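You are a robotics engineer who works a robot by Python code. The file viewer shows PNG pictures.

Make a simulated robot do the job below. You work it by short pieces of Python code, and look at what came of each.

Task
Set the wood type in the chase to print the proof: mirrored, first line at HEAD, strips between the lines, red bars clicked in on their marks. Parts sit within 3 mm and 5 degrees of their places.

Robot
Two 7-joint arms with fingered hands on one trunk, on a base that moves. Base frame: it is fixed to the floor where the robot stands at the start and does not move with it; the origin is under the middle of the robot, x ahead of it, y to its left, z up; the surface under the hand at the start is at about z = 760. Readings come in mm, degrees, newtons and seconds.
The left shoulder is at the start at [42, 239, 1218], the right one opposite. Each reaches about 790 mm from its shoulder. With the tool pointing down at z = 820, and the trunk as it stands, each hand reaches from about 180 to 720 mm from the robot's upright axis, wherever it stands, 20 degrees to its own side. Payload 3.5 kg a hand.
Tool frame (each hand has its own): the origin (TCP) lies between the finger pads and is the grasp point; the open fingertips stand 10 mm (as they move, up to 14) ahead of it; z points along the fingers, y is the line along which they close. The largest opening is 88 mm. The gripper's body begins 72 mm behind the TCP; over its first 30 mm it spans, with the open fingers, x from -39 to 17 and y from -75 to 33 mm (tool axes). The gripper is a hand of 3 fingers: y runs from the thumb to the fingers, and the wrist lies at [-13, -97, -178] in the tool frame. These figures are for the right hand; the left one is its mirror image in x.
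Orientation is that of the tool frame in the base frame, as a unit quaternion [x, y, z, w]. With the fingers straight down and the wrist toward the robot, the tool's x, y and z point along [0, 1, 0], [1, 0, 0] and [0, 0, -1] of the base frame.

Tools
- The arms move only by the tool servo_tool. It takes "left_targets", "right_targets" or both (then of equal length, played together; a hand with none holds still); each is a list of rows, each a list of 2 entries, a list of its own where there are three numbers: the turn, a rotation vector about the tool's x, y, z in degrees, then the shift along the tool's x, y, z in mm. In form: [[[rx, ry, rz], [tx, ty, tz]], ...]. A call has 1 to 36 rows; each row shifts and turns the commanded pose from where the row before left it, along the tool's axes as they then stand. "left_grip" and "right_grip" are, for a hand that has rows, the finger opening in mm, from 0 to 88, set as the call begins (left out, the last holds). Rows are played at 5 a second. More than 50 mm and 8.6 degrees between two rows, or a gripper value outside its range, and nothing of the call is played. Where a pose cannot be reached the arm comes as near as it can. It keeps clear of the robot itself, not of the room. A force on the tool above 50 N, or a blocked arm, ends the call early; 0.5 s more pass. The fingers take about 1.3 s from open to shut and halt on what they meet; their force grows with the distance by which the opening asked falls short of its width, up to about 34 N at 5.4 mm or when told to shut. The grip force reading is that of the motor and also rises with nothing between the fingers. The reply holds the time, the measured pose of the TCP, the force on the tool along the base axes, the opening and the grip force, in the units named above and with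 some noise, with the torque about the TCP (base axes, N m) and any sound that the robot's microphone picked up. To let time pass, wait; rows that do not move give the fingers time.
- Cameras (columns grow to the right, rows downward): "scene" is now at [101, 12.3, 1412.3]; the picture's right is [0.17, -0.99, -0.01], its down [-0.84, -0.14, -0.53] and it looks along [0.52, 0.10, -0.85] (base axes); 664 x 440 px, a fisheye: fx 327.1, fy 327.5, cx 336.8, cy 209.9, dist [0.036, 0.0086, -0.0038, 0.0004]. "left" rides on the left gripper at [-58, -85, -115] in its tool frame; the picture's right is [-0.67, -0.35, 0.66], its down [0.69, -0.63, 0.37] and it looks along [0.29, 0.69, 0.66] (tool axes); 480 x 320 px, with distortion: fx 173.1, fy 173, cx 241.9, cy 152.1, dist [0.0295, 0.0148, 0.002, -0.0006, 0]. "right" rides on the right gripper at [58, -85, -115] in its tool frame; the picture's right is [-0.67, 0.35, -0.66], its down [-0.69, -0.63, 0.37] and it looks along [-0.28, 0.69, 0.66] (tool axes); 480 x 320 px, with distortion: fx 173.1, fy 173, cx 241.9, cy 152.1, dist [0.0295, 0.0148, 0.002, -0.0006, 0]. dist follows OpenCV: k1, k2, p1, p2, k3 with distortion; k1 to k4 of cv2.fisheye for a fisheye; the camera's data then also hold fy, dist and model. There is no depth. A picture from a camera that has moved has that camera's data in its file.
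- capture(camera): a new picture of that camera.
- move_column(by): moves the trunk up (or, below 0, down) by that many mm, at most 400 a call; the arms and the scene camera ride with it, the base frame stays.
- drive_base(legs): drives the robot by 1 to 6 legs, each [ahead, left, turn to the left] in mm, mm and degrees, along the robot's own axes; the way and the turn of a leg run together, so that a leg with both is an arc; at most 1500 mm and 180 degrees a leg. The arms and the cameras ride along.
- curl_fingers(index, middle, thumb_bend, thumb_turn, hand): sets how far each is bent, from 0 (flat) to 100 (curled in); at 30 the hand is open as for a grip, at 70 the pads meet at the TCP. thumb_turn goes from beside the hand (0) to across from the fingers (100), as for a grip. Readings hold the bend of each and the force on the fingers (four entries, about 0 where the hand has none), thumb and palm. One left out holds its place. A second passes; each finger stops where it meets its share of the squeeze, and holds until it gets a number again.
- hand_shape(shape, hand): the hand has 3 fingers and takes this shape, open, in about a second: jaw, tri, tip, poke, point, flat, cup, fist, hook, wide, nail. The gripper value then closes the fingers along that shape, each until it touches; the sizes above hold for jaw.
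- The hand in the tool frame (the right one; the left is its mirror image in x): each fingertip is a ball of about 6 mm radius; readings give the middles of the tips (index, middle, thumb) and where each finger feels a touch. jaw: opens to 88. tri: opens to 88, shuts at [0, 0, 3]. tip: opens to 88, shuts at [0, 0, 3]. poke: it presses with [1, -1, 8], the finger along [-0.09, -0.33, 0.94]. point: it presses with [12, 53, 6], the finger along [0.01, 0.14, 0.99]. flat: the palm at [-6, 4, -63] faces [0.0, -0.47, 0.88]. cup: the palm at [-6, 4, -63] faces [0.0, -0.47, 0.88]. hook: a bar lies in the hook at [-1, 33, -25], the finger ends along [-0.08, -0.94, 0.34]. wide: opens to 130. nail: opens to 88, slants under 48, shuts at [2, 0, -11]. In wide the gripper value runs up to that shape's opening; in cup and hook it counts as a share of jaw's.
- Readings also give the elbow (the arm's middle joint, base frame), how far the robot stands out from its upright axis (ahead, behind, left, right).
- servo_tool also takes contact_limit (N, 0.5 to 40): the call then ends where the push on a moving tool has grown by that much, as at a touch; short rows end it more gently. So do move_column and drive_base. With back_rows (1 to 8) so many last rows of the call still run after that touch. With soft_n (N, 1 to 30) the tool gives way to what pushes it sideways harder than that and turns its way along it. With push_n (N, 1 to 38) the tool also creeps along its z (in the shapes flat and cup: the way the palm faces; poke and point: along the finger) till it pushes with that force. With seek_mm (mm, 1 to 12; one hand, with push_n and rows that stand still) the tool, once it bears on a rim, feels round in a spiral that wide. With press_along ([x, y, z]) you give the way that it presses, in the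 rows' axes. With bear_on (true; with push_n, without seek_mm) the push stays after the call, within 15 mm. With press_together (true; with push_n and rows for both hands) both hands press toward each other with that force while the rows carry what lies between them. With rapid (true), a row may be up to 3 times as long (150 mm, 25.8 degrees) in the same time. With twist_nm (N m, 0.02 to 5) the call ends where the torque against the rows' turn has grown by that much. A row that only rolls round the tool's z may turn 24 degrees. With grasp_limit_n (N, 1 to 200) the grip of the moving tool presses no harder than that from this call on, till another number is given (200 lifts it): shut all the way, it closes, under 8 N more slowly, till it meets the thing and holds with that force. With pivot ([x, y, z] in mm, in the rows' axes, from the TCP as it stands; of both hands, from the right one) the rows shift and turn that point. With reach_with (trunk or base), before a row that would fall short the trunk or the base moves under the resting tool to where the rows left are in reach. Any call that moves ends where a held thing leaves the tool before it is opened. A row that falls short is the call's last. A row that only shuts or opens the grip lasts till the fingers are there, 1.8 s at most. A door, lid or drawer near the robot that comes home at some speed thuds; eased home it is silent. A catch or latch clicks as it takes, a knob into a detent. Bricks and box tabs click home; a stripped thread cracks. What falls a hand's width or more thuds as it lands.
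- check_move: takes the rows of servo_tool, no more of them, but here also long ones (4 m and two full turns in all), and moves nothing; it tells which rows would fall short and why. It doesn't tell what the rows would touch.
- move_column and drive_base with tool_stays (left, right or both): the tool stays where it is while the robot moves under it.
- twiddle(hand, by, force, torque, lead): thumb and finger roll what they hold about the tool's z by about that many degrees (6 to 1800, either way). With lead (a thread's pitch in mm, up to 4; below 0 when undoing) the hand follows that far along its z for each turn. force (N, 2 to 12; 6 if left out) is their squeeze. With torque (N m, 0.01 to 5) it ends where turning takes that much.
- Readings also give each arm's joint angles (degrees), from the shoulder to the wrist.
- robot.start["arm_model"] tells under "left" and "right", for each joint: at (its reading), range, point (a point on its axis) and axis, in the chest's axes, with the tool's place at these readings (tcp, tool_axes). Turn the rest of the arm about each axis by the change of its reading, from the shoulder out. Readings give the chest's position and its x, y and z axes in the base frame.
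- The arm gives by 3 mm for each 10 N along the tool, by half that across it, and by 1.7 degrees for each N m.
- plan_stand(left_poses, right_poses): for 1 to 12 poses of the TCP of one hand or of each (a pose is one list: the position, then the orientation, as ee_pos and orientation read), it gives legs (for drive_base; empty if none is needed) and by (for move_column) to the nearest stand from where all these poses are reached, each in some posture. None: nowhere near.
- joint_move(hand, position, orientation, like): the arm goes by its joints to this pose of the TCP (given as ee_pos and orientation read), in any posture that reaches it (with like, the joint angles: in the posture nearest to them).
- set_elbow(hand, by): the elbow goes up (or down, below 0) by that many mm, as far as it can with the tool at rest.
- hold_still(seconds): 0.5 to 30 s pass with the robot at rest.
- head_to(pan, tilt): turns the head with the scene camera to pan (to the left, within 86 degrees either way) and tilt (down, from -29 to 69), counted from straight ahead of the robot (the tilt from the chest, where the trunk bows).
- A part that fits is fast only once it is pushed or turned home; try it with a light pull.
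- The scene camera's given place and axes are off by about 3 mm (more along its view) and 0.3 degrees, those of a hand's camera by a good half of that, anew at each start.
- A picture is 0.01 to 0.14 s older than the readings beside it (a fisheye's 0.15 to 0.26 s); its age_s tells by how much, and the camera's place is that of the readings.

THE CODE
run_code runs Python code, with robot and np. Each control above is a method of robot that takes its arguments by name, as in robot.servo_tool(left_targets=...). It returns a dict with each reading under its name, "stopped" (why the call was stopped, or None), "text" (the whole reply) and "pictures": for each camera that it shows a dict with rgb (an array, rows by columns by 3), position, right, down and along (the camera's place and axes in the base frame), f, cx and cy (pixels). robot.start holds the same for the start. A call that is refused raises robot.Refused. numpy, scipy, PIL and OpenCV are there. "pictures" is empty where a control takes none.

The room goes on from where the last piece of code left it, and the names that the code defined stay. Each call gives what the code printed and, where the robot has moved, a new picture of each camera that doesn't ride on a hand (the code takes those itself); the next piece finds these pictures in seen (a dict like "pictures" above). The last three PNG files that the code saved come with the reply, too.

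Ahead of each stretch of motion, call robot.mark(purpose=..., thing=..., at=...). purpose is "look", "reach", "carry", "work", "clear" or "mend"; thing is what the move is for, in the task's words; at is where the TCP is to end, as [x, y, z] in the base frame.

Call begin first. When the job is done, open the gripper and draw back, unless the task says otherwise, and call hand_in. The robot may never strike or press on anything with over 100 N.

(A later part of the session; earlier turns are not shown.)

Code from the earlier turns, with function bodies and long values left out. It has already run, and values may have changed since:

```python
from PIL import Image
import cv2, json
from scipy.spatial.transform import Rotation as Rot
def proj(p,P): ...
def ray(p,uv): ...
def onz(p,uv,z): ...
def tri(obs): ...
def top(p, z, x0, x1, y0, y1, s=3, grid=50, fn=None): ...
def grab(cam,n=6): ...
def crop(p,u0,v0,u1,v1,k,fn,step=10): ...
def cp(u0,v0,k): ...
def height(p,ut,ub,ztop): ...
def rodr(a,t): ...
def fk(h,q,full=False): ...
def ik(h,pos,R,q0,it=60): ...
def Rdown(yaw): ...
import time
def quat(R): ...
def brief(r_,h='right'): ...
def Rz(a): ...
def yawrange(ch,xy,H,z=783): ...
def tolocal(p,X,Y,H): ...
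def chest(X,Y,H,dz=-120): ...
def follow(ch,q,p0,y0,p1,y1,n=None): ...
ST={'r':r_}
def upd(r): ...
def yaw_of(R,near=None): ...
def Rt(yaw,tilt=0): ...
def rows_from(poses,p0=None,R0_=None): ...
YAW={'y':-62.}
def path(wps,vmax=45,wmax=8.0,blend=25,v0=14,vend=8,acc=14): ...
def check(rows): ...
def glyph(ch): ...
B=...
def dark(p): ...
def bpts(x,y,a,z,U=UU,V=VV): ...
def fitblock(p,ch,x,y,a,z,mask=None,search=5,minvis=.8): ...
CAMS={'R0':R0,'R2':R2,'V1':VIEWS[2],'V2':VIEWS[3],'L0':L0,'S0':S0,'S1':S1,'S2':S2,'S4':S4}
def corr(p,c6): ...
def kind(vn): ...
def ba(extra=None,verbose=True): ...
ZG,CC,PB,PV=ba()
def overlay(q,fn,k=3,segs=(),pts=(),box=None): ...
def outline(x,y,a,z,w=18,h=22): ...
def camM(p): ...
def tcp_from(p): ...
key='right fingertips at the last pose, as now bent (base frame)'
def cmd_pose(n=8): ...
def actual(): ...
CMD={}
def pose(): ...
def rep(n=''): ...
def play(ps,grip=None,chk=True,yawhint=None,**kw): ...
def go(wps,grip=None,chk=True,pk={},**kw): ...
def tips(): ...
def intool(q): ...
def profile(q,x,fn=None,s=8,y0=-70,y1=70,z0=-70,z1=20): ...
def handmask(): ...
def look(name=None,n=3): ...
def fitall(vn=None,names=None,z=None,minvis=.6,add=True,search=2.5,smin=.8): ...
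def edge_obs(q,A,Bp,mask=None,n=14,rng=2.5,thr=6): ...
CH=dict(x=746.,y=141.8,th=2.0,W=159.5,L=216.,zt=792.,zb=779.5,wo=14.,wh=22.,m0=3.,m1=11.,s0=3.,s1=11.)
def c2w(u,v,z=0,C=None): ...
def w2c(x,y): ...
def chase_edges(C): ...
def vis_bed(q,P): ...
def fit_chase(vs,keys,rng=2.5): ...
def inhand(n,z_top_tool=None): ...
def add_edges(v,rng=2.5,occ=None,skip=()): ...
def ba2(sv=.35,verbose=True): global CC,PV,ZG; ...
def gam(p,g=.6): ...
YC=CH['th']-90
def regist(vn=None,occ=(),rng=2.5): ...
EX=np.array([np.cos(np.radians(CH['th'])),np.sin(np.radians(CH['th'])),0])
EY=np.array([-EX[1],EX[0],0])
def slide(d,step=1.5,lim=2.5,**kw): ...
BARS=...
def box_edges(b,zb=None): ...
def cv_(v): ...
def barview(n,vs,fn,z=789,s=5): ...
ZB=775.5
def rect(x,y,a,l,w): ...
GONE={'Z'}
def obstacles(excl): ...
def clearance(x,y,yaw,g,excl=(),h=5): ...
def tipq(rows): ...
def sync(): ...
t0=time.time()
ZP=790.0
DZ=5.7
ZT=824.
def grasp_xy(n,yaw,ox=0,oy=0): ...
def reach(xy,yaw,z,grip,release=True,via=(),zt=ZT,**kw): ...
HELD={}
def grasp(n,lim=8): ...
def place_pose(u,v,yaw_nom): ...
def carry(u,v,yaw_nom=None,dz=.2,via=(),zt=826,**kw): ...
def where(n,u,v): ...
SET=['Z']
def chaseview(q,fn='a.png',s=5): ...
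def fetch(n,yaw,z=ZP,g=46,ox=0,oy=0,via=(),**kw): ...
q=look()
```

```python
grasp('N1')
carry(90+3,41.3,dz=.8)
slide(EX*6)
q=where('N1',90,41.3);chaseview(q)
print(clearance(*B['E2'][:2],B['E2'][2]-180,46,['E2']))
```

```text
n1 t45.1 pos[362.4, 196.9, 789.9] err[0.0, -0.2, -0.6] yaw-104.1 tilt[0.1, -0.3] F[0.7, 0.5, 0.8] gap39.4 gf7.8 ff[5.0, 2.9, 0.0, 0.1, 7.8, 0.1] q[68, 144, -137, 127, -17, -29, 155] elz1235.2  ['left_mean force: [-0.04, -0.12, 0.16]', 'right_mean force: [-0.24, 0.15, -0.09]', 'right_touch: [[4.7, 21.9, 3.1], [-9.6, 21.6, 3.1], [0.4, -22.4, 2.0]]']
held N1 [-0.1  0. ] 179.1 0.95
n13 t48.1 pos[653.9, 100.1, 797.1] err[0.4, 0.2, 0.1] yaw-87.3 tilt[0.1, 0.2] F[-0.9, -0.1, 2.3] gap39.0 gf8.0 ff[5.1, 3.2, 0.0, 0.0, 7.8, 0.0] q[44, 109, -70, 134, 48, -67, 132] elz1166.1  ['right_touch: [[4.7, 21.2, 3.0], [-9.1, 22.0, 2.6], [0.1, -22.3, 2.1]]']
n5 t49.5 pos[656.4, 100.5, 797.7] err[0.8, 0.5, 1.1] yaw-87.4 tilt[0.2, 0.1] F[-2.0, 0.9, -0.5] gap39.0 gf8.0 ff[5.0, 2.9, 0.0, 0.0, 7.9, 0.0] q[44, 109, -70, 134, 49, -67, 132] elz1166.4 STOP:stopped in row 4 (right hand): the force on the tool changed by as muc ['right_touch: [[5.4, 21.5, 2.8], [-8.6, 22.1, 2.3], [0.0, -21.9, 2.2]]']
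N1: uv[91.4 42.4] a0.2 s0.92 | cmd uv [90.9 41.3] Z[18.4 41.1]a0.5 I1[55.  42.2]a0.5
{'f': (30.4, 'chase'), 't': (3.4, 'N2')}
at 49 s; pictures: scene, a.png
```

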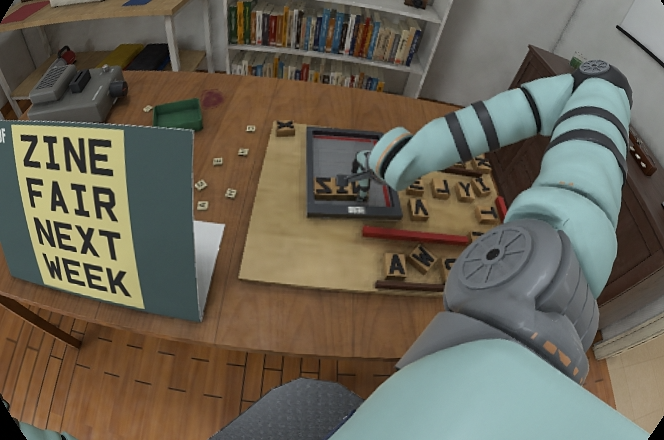

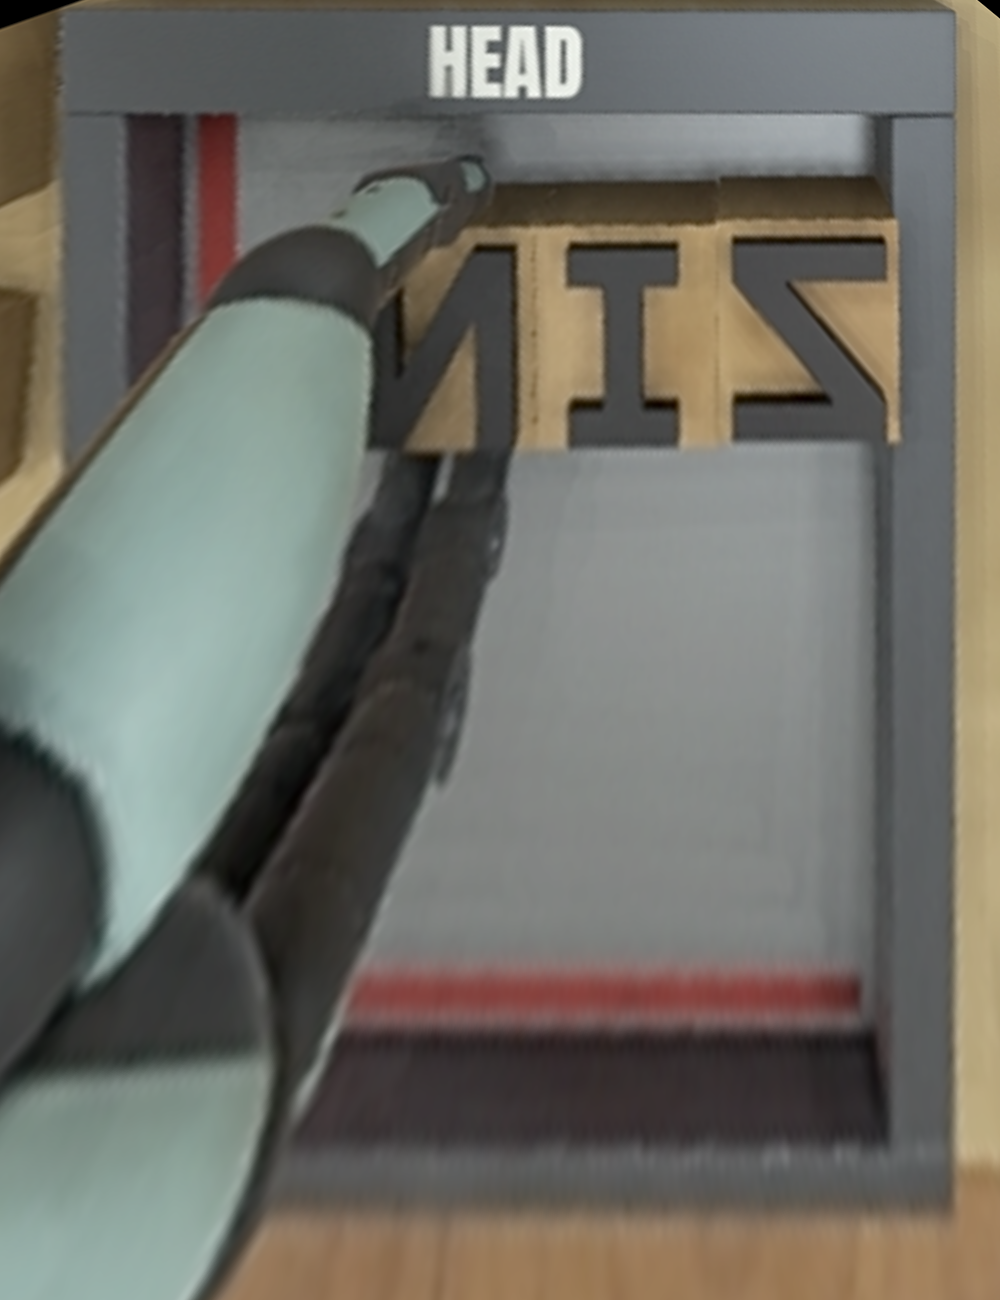

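```python
print(clearance(*grasp_xy('E2',-27.2,1.5,0),-27.2,46,['E2']))
r_=fetch('E2',B['E2'][2]-180,ox=1,oy=.4)
q=look();fitall(minvis=.5)
overlay(q,'r.png',k=3,segs=[outline(*B[n],ZG-1) for n in B if n not in GONE],pts=tips())
```

```text
{'f': (29.7, 'chase'), 't': (4.0, 'N2')}
n13 t53.9 pos[509.8, -36.2, 789.9] err[0.4, 1.4, -0.1] yaw-27.2 tilt[0.0, 0.1] F[0.4, -0.5, -1.5] gap44.8 gf0.1 ff[0.0, 0.0, 0.0, 0.1, 0.1, 0.0] q[-6, 101, -26, 70, -25, 48, 82] elz1122.2  
V16 X(-0.2,-1.1,+1.5|0.86,3.1) E1(+0.5,+0.4,+0.2|0.91,0.5) E2(+0.1,-0.2,+0.4|0.86,1.0) N2(+1.0,+1.1,+0.8|0.87,0.7) L(+0.7,-0.0,-0.4|0.95,0.3)
at 54 s; pictures: scene, r.png
```

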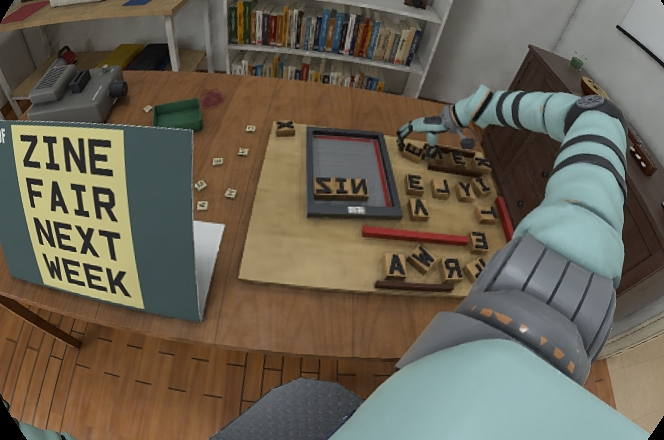

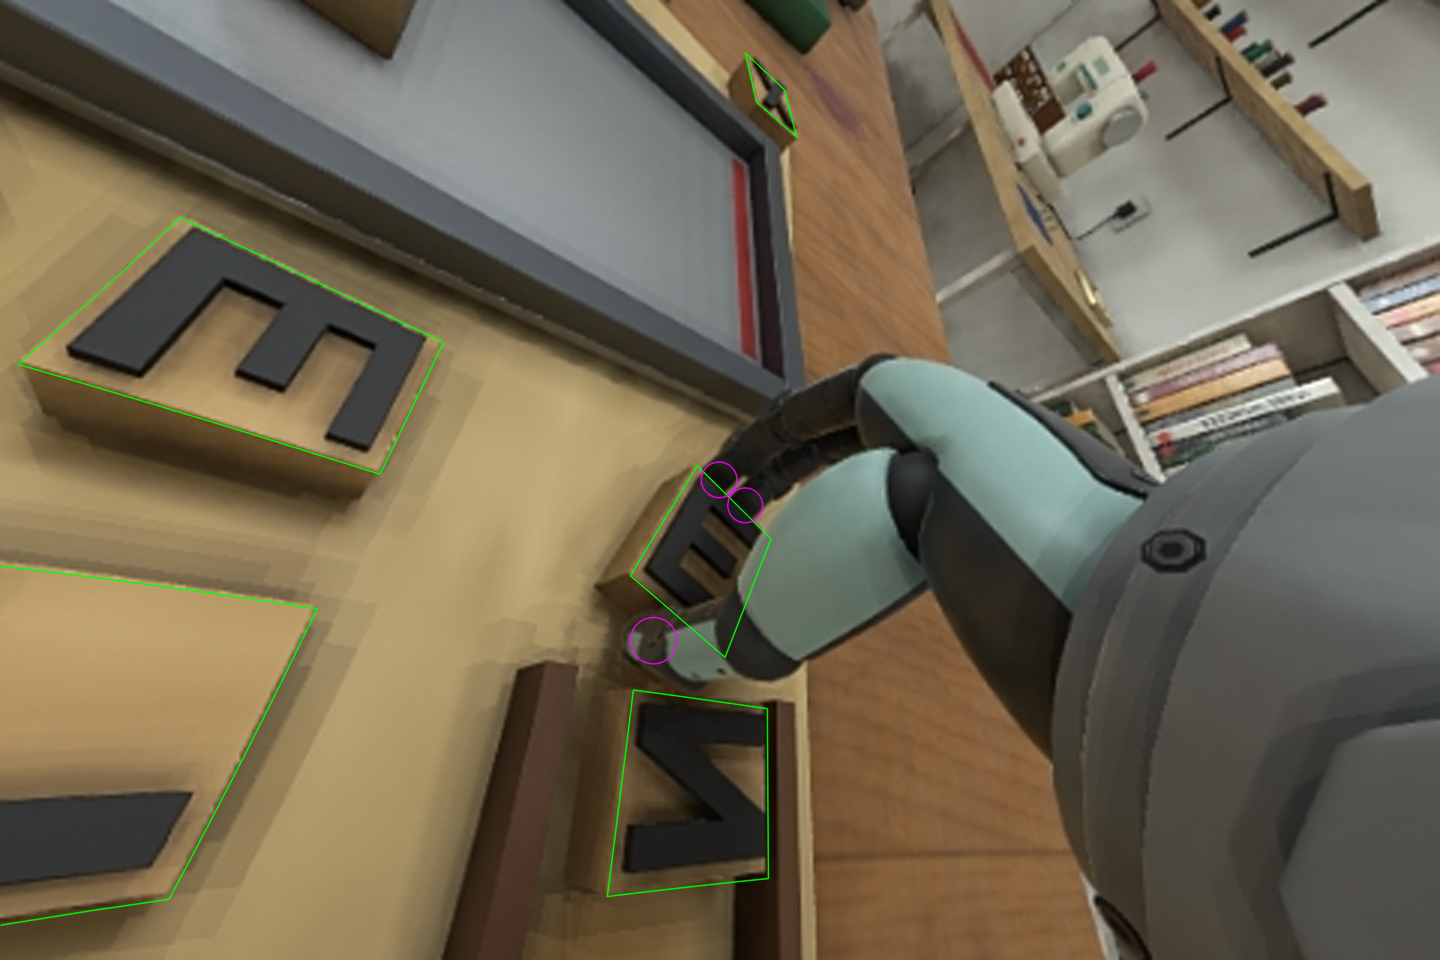

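```python
s_=grab('scene',4);crop(gam(s_),385,95,455,165,14,'l.png')
grasp('E2')
carry(126.3+3,41.3,dz=1.2)
slide(EX*6)
q=where('E2',126,41.3);chaseview(q)
```

```text
n1 t54.9 pos[509.8, -36.3, 789.8] err[0.4, 1.3, -0.2] yaw-27.2 tilt[0.0, 0.1] F[-0.3, 0.1, -0.5] gap39.9 gf8.0 ff[4.8, 2.6, 0.1, 0.0, 7.4, 0.1] q[-6, 101, -26, 70, -25, 48, 82] elz1122.2  ['left_mean force: [-0.13, -0.23, 0.15]', 'right_mean force: [0.0, -0.15, 0.02]', 'right_touch: [[5.6, 21.5, 3.3], [-9.9, 21.9, 3.5], [0.2, -22.6, 3.0]]']
held E2 [-2.4  0.8] 180.8 0.86
n14 t58.8 pos[620.2, 98.7, 797.2] err[0.7, -0.8, 0.3] yaw-88.7 tilt[0.3, -0.1] F[0.3, -0.4, -0.3] gap39.2 gf8.4 ff[4.8, 2.7, 0.0, 0.0, 7.4, 0.0] q[71, 114, -102, 135, 42, -61, 131] elz1180.8  ['right_touch: [[5.2, 22.5, 2.9], [-8.6, 21.7, 2.6], [0.7, -21.8, 2.3]]']
n5 t60.2 pos[622.2, 98.0, 796.4] err[-0.4, -1.9, -0.5] yaw-88.6 tilt[0.2, -0.0] F[-2.5, 0.4, -0.2] gap38.6 gf7.7 ff[4.7, 2.9, 0.0, 0.0, 7.9, 0.0] q[71, 114, -102, 135, 42, -61, 131] elz1177.9 STOP:stopped in row 5 (right hand): the force on the tool changed by as muc ['right_touch: [[5.0, 22.5, 3.2], [-9.3, 22.4, 3.2], [0.0, -21.6, 1.5]]']
E2: uv[127.   43.4] a0.6 s0.91 | cmd uv [126.3  40.9] Z[18.5 42.2]a0.0 I1[54.3 43.4]a0.1 N1[90.7 43.9]a-0.5
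at 60 s; pictures: scene, l.png, a.png
```

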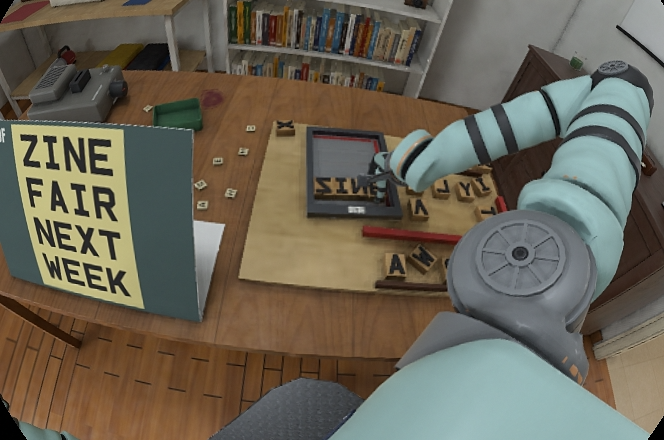

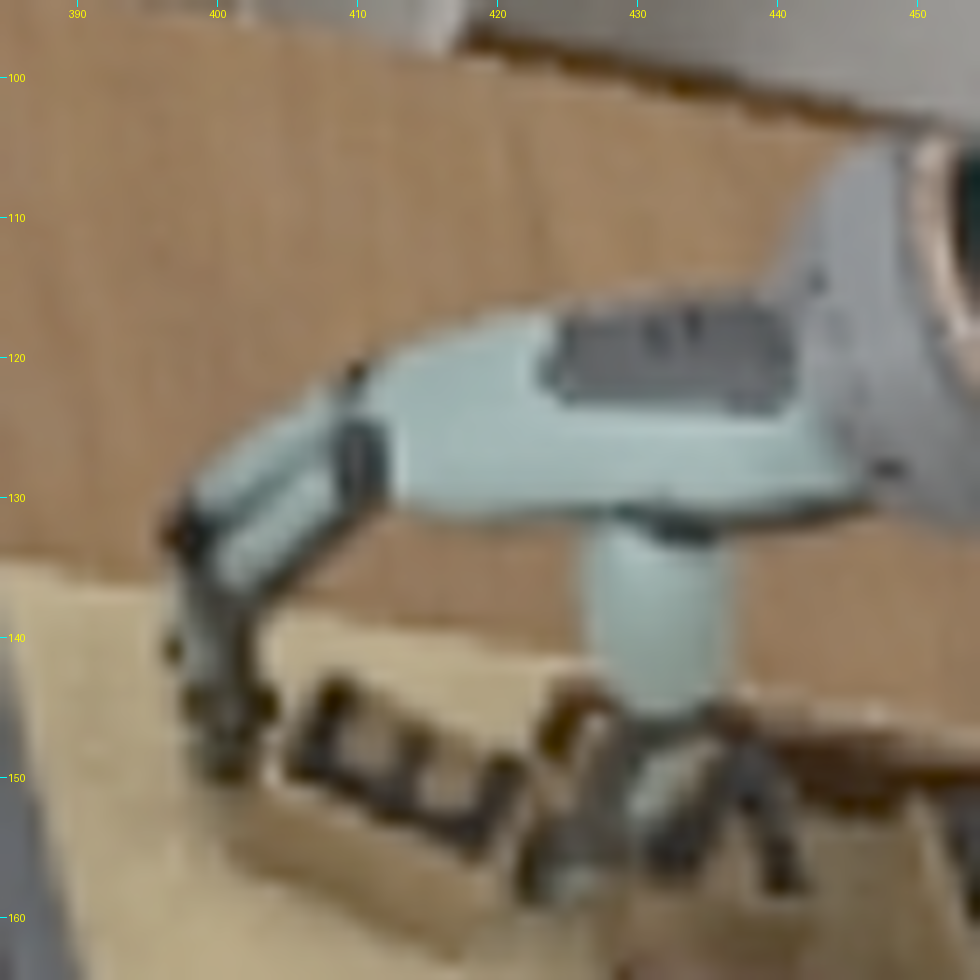

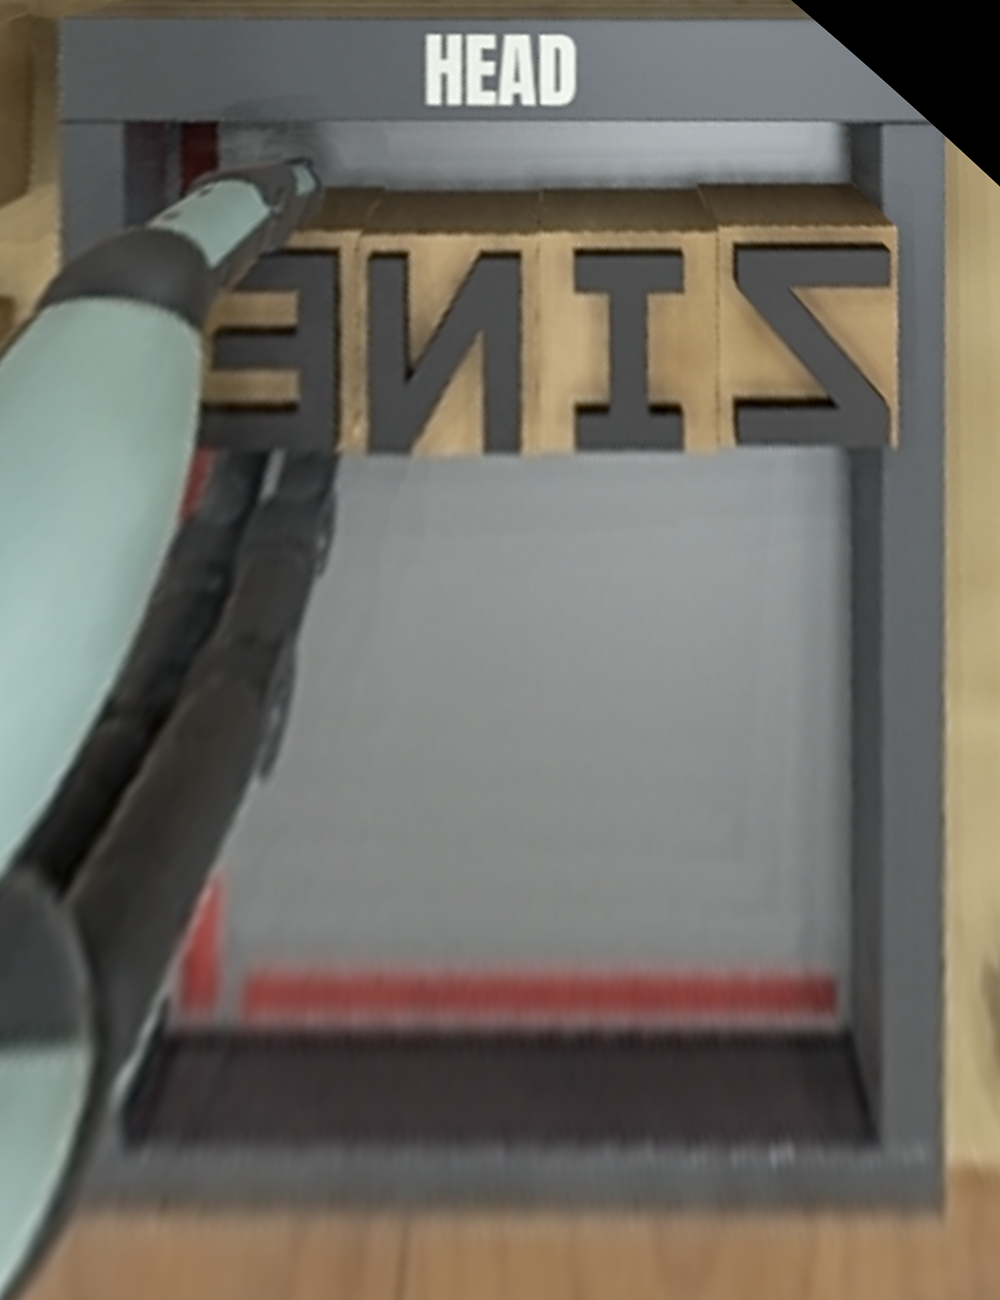

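```python
for n in ['Z','I1','N1','E2']: B[n]=[*c2w(18+36*['Z','I1','N1','E2'].index(n),41.5)[:2],CH['th']+90]
def bar_xy(n,off): 
    b=BARS[n];return np.array([b['x']+off*np.cos(np.radians(b['a'])),b['y']+off*np.sin(np.radians(b['a']))])
for off in (0,-4,-8,-14,-20,-30): print(off,clearance(*bar_xy('S1',off),87,13,['S1'],h=7))
xy=bar_xy('S1',-4)
robot.mark(purpose='reach',thing='strip',at=[xy[0],xy[1],787.5])
reach(xy,87,824,45)
q=look();fitall(minvis=.5)
def barsegs(n,zb=None): return box_edges(BARS[n],zb)[0]
overlay(q,'r.png',k=3,segs=[outline(*B[n],ZG-1) for n in B if n not in GONE]+barsegs('S1')+barsegs('LB'),pts=tips())
barview('S1',[ST['last']],'a.png',z=789.5,s=7);
```

```text
0 {'f': (24.0, 'A'), 't': (12.5, 'A')}
-4 {'f': (25.6, 'A'), 't': (12.6, 'W')}
-8 {'f': (27.5, 'A'), 't': (9.9, 'W')}
-14 {'f': (31.0, 'A'), 't': (6.1, 'W')}
-20 {'f': (35.2, 'A'), 't': (4.0, 'W')}
-30 {'f': (28.7, 'R'), 't': (7.0, 'W')}
n27 t66.3 pos[559.8, 304.3, 824.0] err[-1.2, -1.1, 0.0] yaw86.9 tilt[0.0, -0.3] F[-0.3, -0.3, -0.3] gap44.8 gf0.1 ff[0.0, 0.1, 0.0, 0.1, 0.0, 0.1] q[41, 126, -77, 138, -70, 66, 27] elz1232.1  
V19 A(-1.2,+0.5,+0.5|0.91,1.0) W(-1.6,+1.4,-0.1|0.90,0.7) R(-1.1,+0.8,+0.6|0.89,0.7) F(-0.7,+1.1,-1.5|0.87,0.5)
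at 66 s; pictures: scene, r.png, a.png
```

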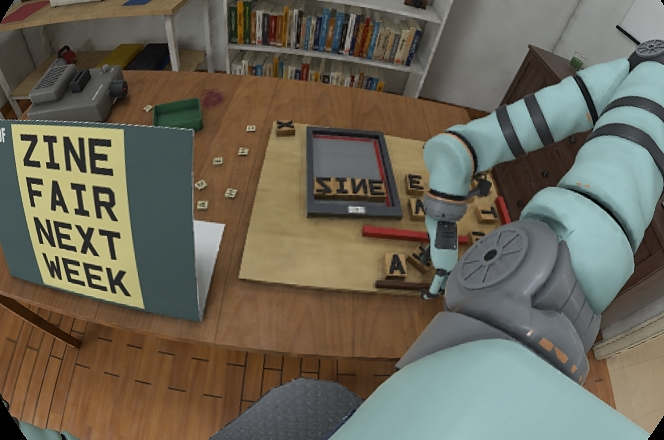

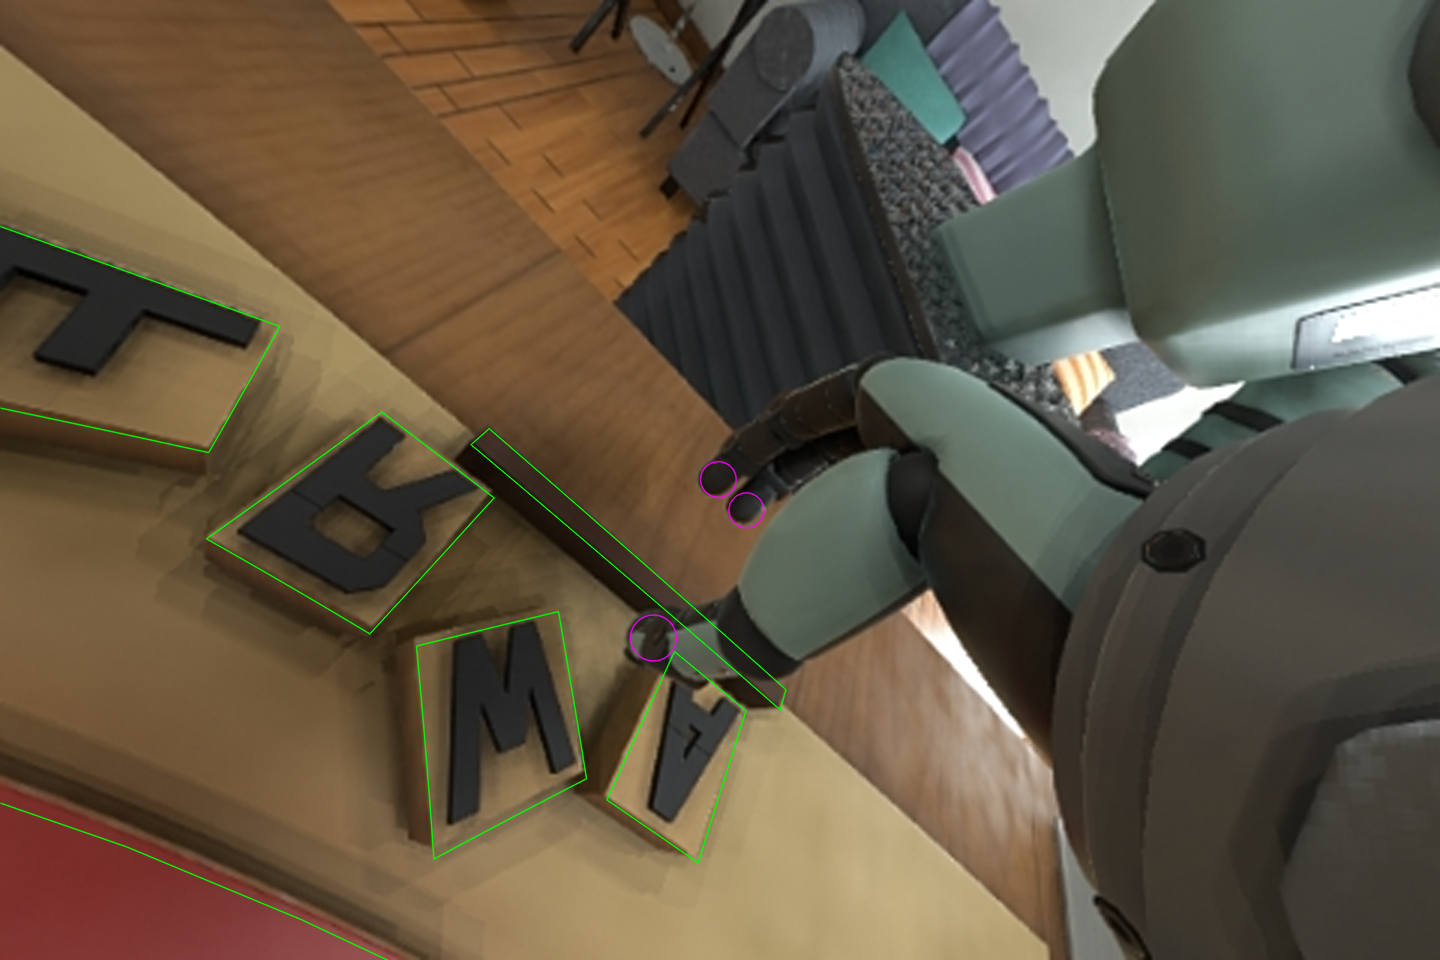

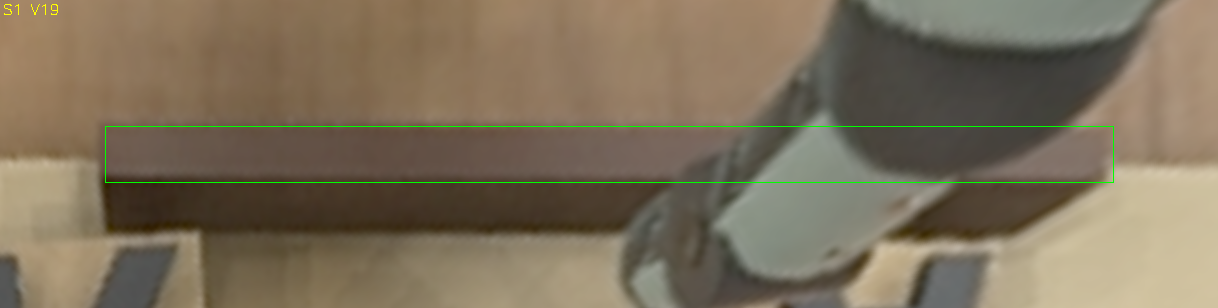

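```python
xy=bar_xy('S1',-3)
go([(xy[0],xy[1],787.7,87)],grip=13,pk=dict(vmax=9,v0=4,vend=4,acc=2.5))
def grasp_bar(n,lim=8,z=None):
    r=play([pose()],grip=0,grasp_limit_n=lim,chk=False)
    print(r['right_fingertips']);assert r['right_grasp_force']>4,'no grip'
    q=look();HELD.update(n=n,z=CMD['p'][2]);GONE.add(n)
    return barview(n,[ST['last']],'a.png',z=ZB+BARS[n]['h'],s=7 if BARS[n]['l']<200 else 5.5)
grasp_bar('S1');
overlay(cv_(ST['last']),'r.png',k=6,segs=barsegs('S1'),pts=tips(),box=(130,90,330,270))
```

```text
n6 t68.0 pos[560.9, 302.5, 788.1] err[-1.1, -2.8, 0.4] yaw86.7 tilt[0.0, -0.2] F[0.2, -0.3, 1.3] gap14.3 gf0.0 ff[0.0, 0.0, 0.1, 0.1, 0.1, 0.0] q[38, 119, -78, 135, -73, 61, 31] elz1203.3  
n1 t69.2 pos[561.0, 302.7, 788.1] err[-1.0, -2.7, 0.4] yaw86.7 tilt[0.0, -0.2] F[0.1, 0.1, -0.4] gap4.4 gf8.3 ff[5.5, 2.1, 0.1, 0.0, 7.6, 0.0] q[38, 119, -78, 135, -73, 61, 31] elz1203.3  ['left_mean force: [-0.02, 0.07, -0.1]', 'right_mean force: [-0.23, -0.04, 0.59]', 'right_touch: [[4.9, 3.7, 4.3], [-10.5, 3.9, 3.1], [-0.4, -3.5, 1.7]]']
[[4.4, 6.2, 4.2], [-9.0, 8.3, 2.9], [0.4, -8.6, 2.3]]
at 69 s; pictures: scene, a.png, r.png
```

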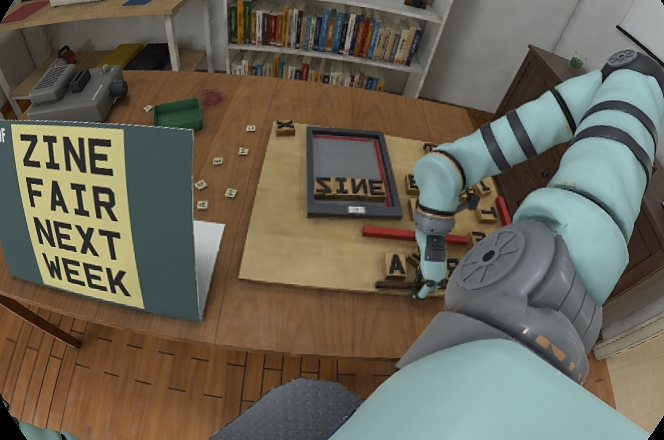

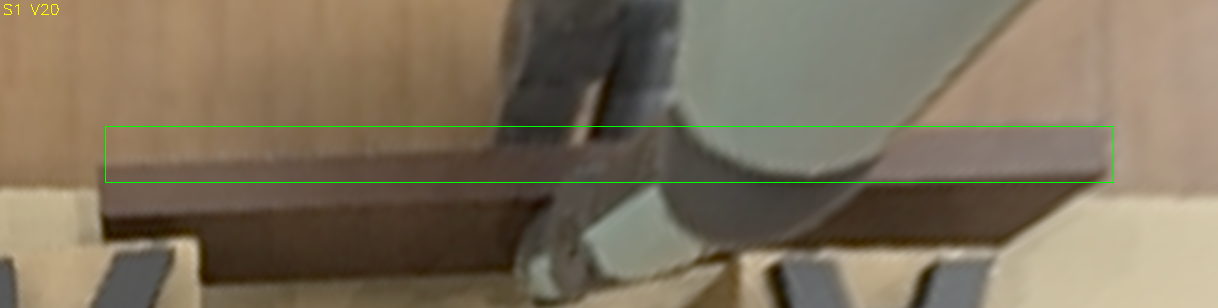

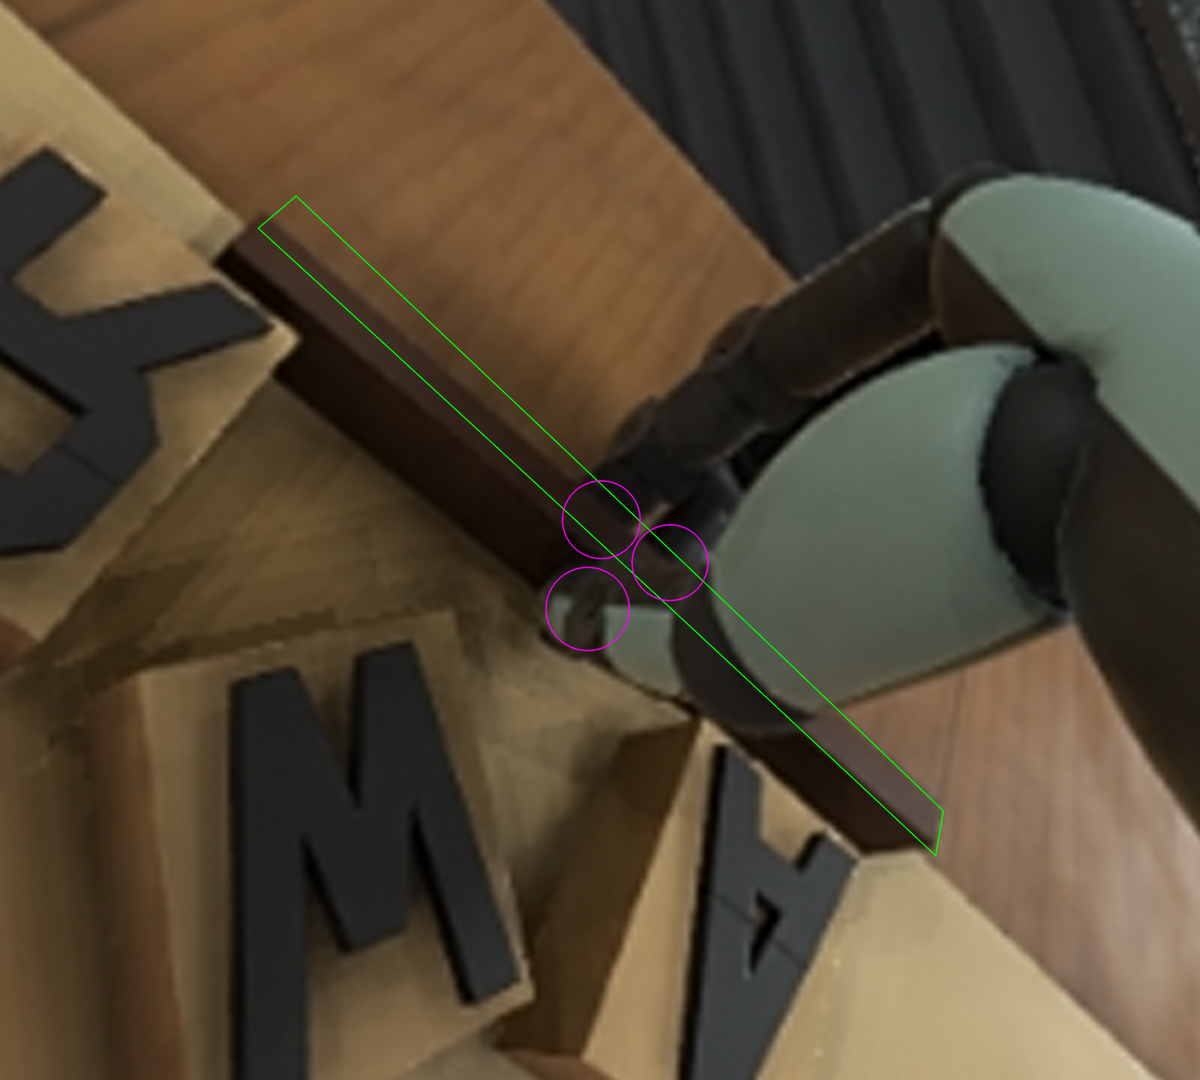

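```python
def carry_bar(u,v,yaw,d,z,thing='strip',zt=830,via=(),**kw):
    T=c2w(u,v)[:2]-Rdown(yaw)[:2,:2]@np.array(d);robot.mark(purpose='carry',thing=thing,at=[T[0],T[1],z])
    P,R=pose();y0=yaw_of(R,YAW['y'])
    ps,Q=path([(P[0],P[1],zt,y0)]+list(via)+[(T[0],T[1],zt,yaw)]+([(T[0],T[1],z,yaw)] if z<zt else []),blend=12,v0=10,vend=3,acc=9)
    return play(ps,None,True,yaw,**kw)
carry_bar(75.5,89,YC-2.6,(-3.3,0.1),787.7+6.9)
slide(EX*7,lim=2)
q=look();chaseview(q);print(ST['r']['right_fingertips'],w2c(*CMD['p'][:2]))
```

```text
n29 t75.3 pos[675.2, 52.3, 795.0] err[-0.7, -0.6, 0.4] yaw-90.6 tilt[0.2, -0.3] F[-0.1, -0.4, 0.6] gap2.2 gf8.1 ff[5.5, 2.3, 0.0, 0.0, 8.0, 0.0] q[25, 100, -41, 123, 60, -72, 122] elz1120.2  ['right_touch: [[3.7, 3.1, 4.1], [-9.8, 3.5, 3.3], [-1.1, -4.6, 2.8]]']
n5 t76.8 pos[679.2, 51.5, 795.0] err[-0.5, -1.5, 0.6] yaw-90.6 tilt[0.1, -0.2] F[-1.1, -0.5, -1.3] gap2.3 gf8.1 ff[5.6, 2.2, 0.0, 0.1, 7.7, 0.0] q[25, 99, -41, 123, 60, -74, 122] elz1115.2 STOP:stopped in row 5 (right hand): the force on the tool changed by as muc ['right_touch: [[3.7, 2.7, 4.2], [-9.8, 4.7, 2.9], [-0.3, -5.7, 3.2]]']
[[5.3, 6.0, 4.3], [-10.2, 7.6, 2.8], [-0.9, -8.7, 1.5]] [68.3889536  89.02743017]
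at 77 s; pictures: scene, a.png
```

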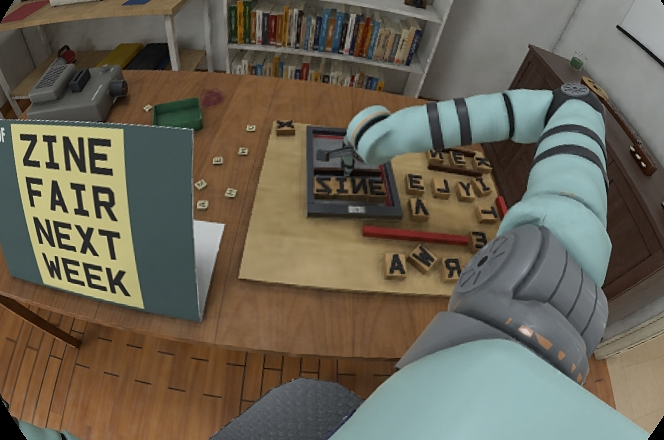

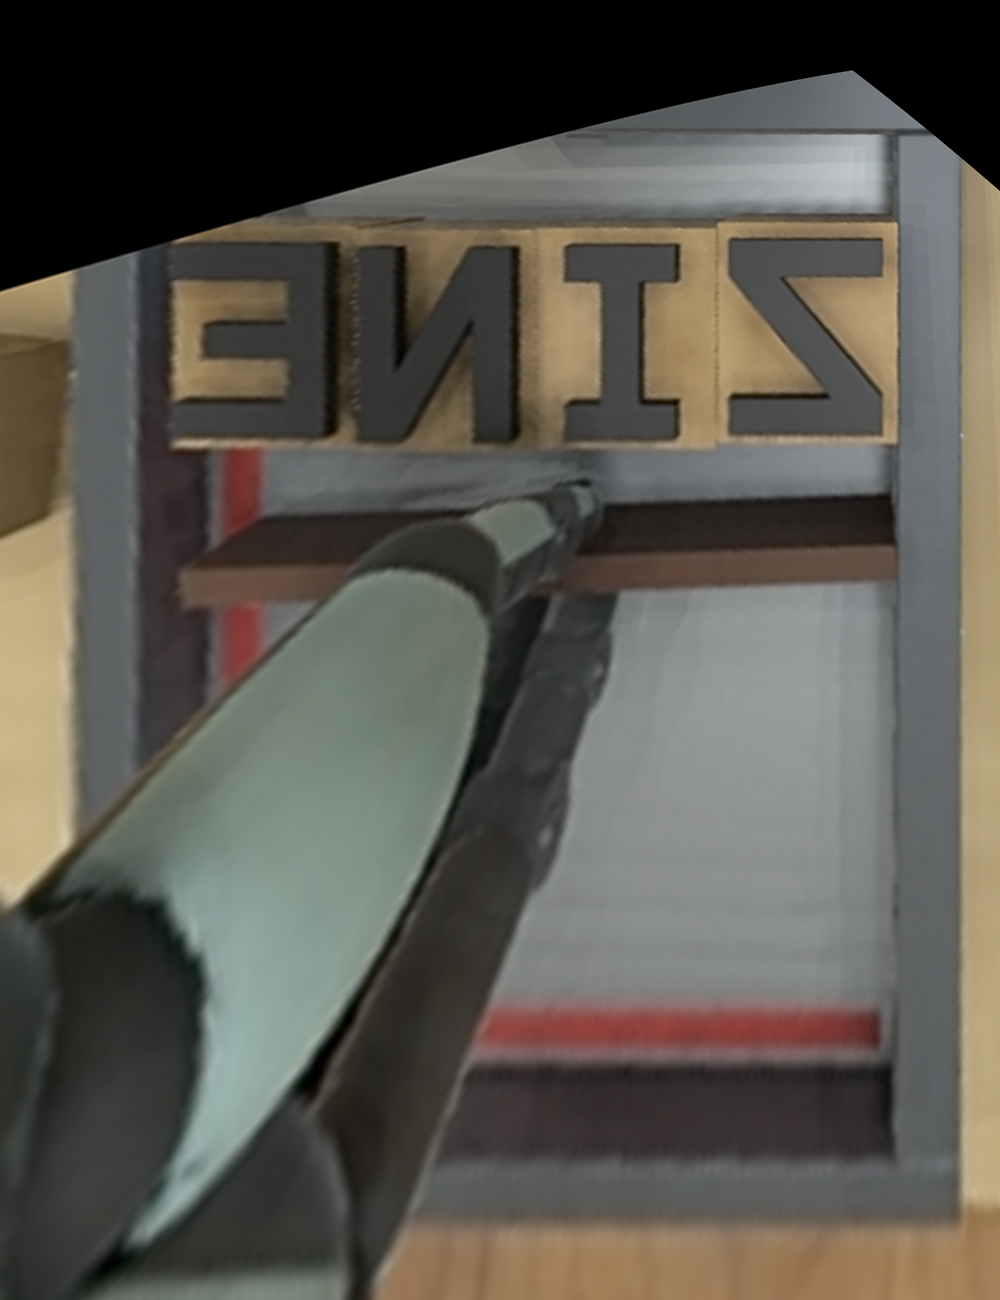

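```python
ZBED=782.0
def push_setup(u,v,zf,tilt=15,g=70,yaw=None,rel=8,lift=20):
    yaw=YC if yaw is None else yaw
    P,R=pose();y0=yaw_of(R,YAW['y'])
    play([(P,R),(P+[0,0,lift*.45],R),(P+[0,0,lift],R)],grip=rel)
    Ft=np.array([-2,g/2+6,2.8]);R1=Rt(yaw,tilt);T1=c2w(u,v,zf)-R1@Ft
    ps,Q=path([(T1[0],T1[1],T1[2]+lift+1,yaw,tilt),(T1[0],T1[1],T1[2],yaw,tilt)],vmax=30,wmax=5.3,v0=20,vend=5,acc=6,blend=5)
    print(Q.round(1))
    return play(ps,g,True,yaw)
def push(d,lim=3.5,step=4,back=None):
    P,R=pose();d=np.array(d,float);L_=np.linalg.norm(d);e=d/L_
    s=list(np.arange(step,L_-9,step));s+=list(np.arange((s[-1] if s else 0)+2.5,L_+1,2.5))
    ps=[(P+e*t,R) for t in s];kw={}
    if back is not None:
        E=ps[-1][0];ps+=[(E+np.array(b),R) for b in back];kw['back_rows']=len(back)
    return play(ps,contact_limit=lim,**kw)
robot.mark(purpose='work',thing='strip and line 1',at=list(c2w(72,18,803)))
push_setup(72,103,ZBED+8.5)
print(tips().round(1),[w2c(*t[:2]).round(1) for t in tips()])
q=look();chaseview(q);
```

```text
n3 t78.2 pos[677.6, 53.0, 814.7] err[-2.1, 0.0, 0.4] yaw-90.6 tilt[0.1, -0.3] F[0.0, 0.6, 0.1] gap7.0 gf0.2 ff[0.0, 0.1, 0.0, 0.1, 0.0, 0.1] q[26, 102, -40, 124, 63, -74, 122] elz1132.0  
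[[679.2  57.6 816.3 -90.1   2.8]
 [678.7  63.6 818.8 -89.5   6.4]
 [678.   70.3 821.6 -88.8  10.4]
 [677.5  75.6 823.9 -88.3  13.6]
 [677.2  77.9 816.6 -88.   15. ]
 [677.2  77.9 807.8 -88.   15. ]
 [677.2  77.9 803.8 -88.   15. ]]
n7 t79.9 pos[678.3, 78.1, 806.0] err[1.1, 0.2, 2.2] yaw-88.2 tilt[15.3, 0.1] F[0.5, -0.1, 0.5] gap71.7 gf0.0 ff[0.0, 0.1, 0.1, 0.1, 0.0, 0.0] q[28, 102, -40, 119, 83, -68, 104] elz1136.9  
[[684.6  40.3 791.8]
 [671.   39.  792.4]
 [677.5 119.5 814.2]] [array([ 63.9, 101.9]), array([ 77.5, 102.7]), array([68.3, 22.6])]
at 80 s; pictures: scene, a.png
```

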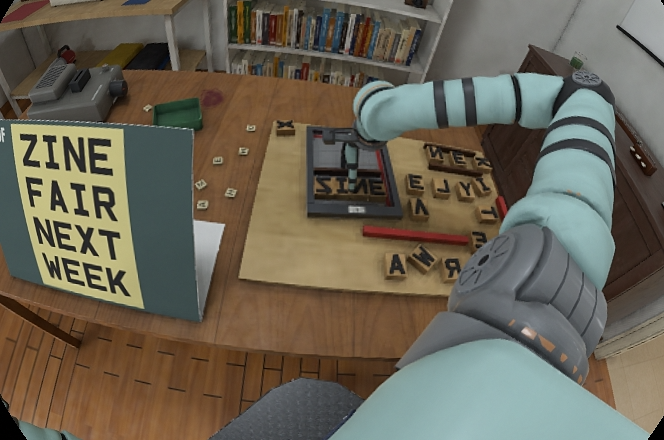

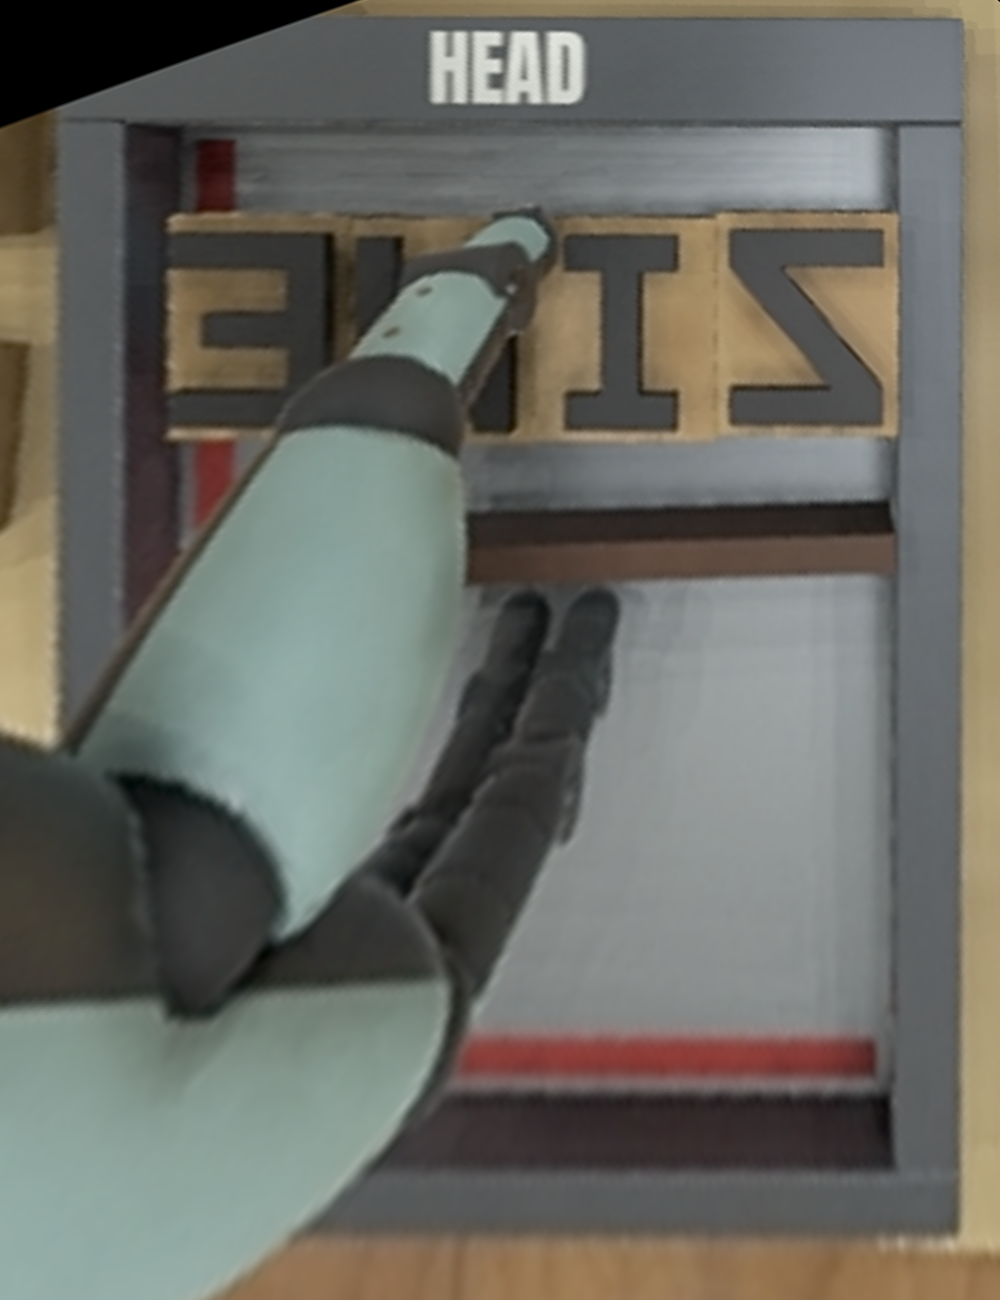

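```python
r_=push(EY*52+[0,0,-1])
print(tips().round(1),[w2c(*t[:2]).round(1) for t in tips()])
def report(names,z=None):
    q=cv_(ST['last']);out=''
    for m in names:
        g=fitblock(q,m[0],*B[m],z or ZG+DZ+.8,CAMS[ST['last']].get('mask'),2.5,.55)
        if g and g['s']>.75: out+=f" {m}{w2c(g['x'],g['y']).round(1)}a{g['a']-90-CH['th']:.1f}"
    print(out)
def setline(names,v):
    for i,n in enumerate(names): B[n]=[*c2w(18+36*i,v)[:2],CH['th']+90]
setline(['Z','I1','N1','E2'],22)
q=look();chaseview(q);report(SET)
```

```text
n15 t82.9 pos[675.2, 117.5, 805.0] err[-0.3, -0.5, 1.9] yaw-88.2 tilt[15.1, -0.0] F[0.7, -2.8, 2.3] gap71.9 gf0.1 ff[1.0, 2.3, 0.1, 0.0, 0.0, 0.0] q[25, 106, -40, 128, 78, -67, 113] elz1153.1 STOP:stopped in row 13 (right hand): the force on the tool changed by as mu ['right_touch: [[4.4, 39.9, 8.7], [-8.6, 40.5, 8.1], -]']
[[681.7  79.5 790.1]
 [667.9  78.5 791.5]
 [674.4 159.  813. ]] [array([65.4, 62.7]), array([79.3, 63.2]), array([ 70.1, -17. ])]
 Z[19.6 22. ]a0.1 I1[55.9 21.9]a0.0
at 83 s; pictures: scene, a.png
```

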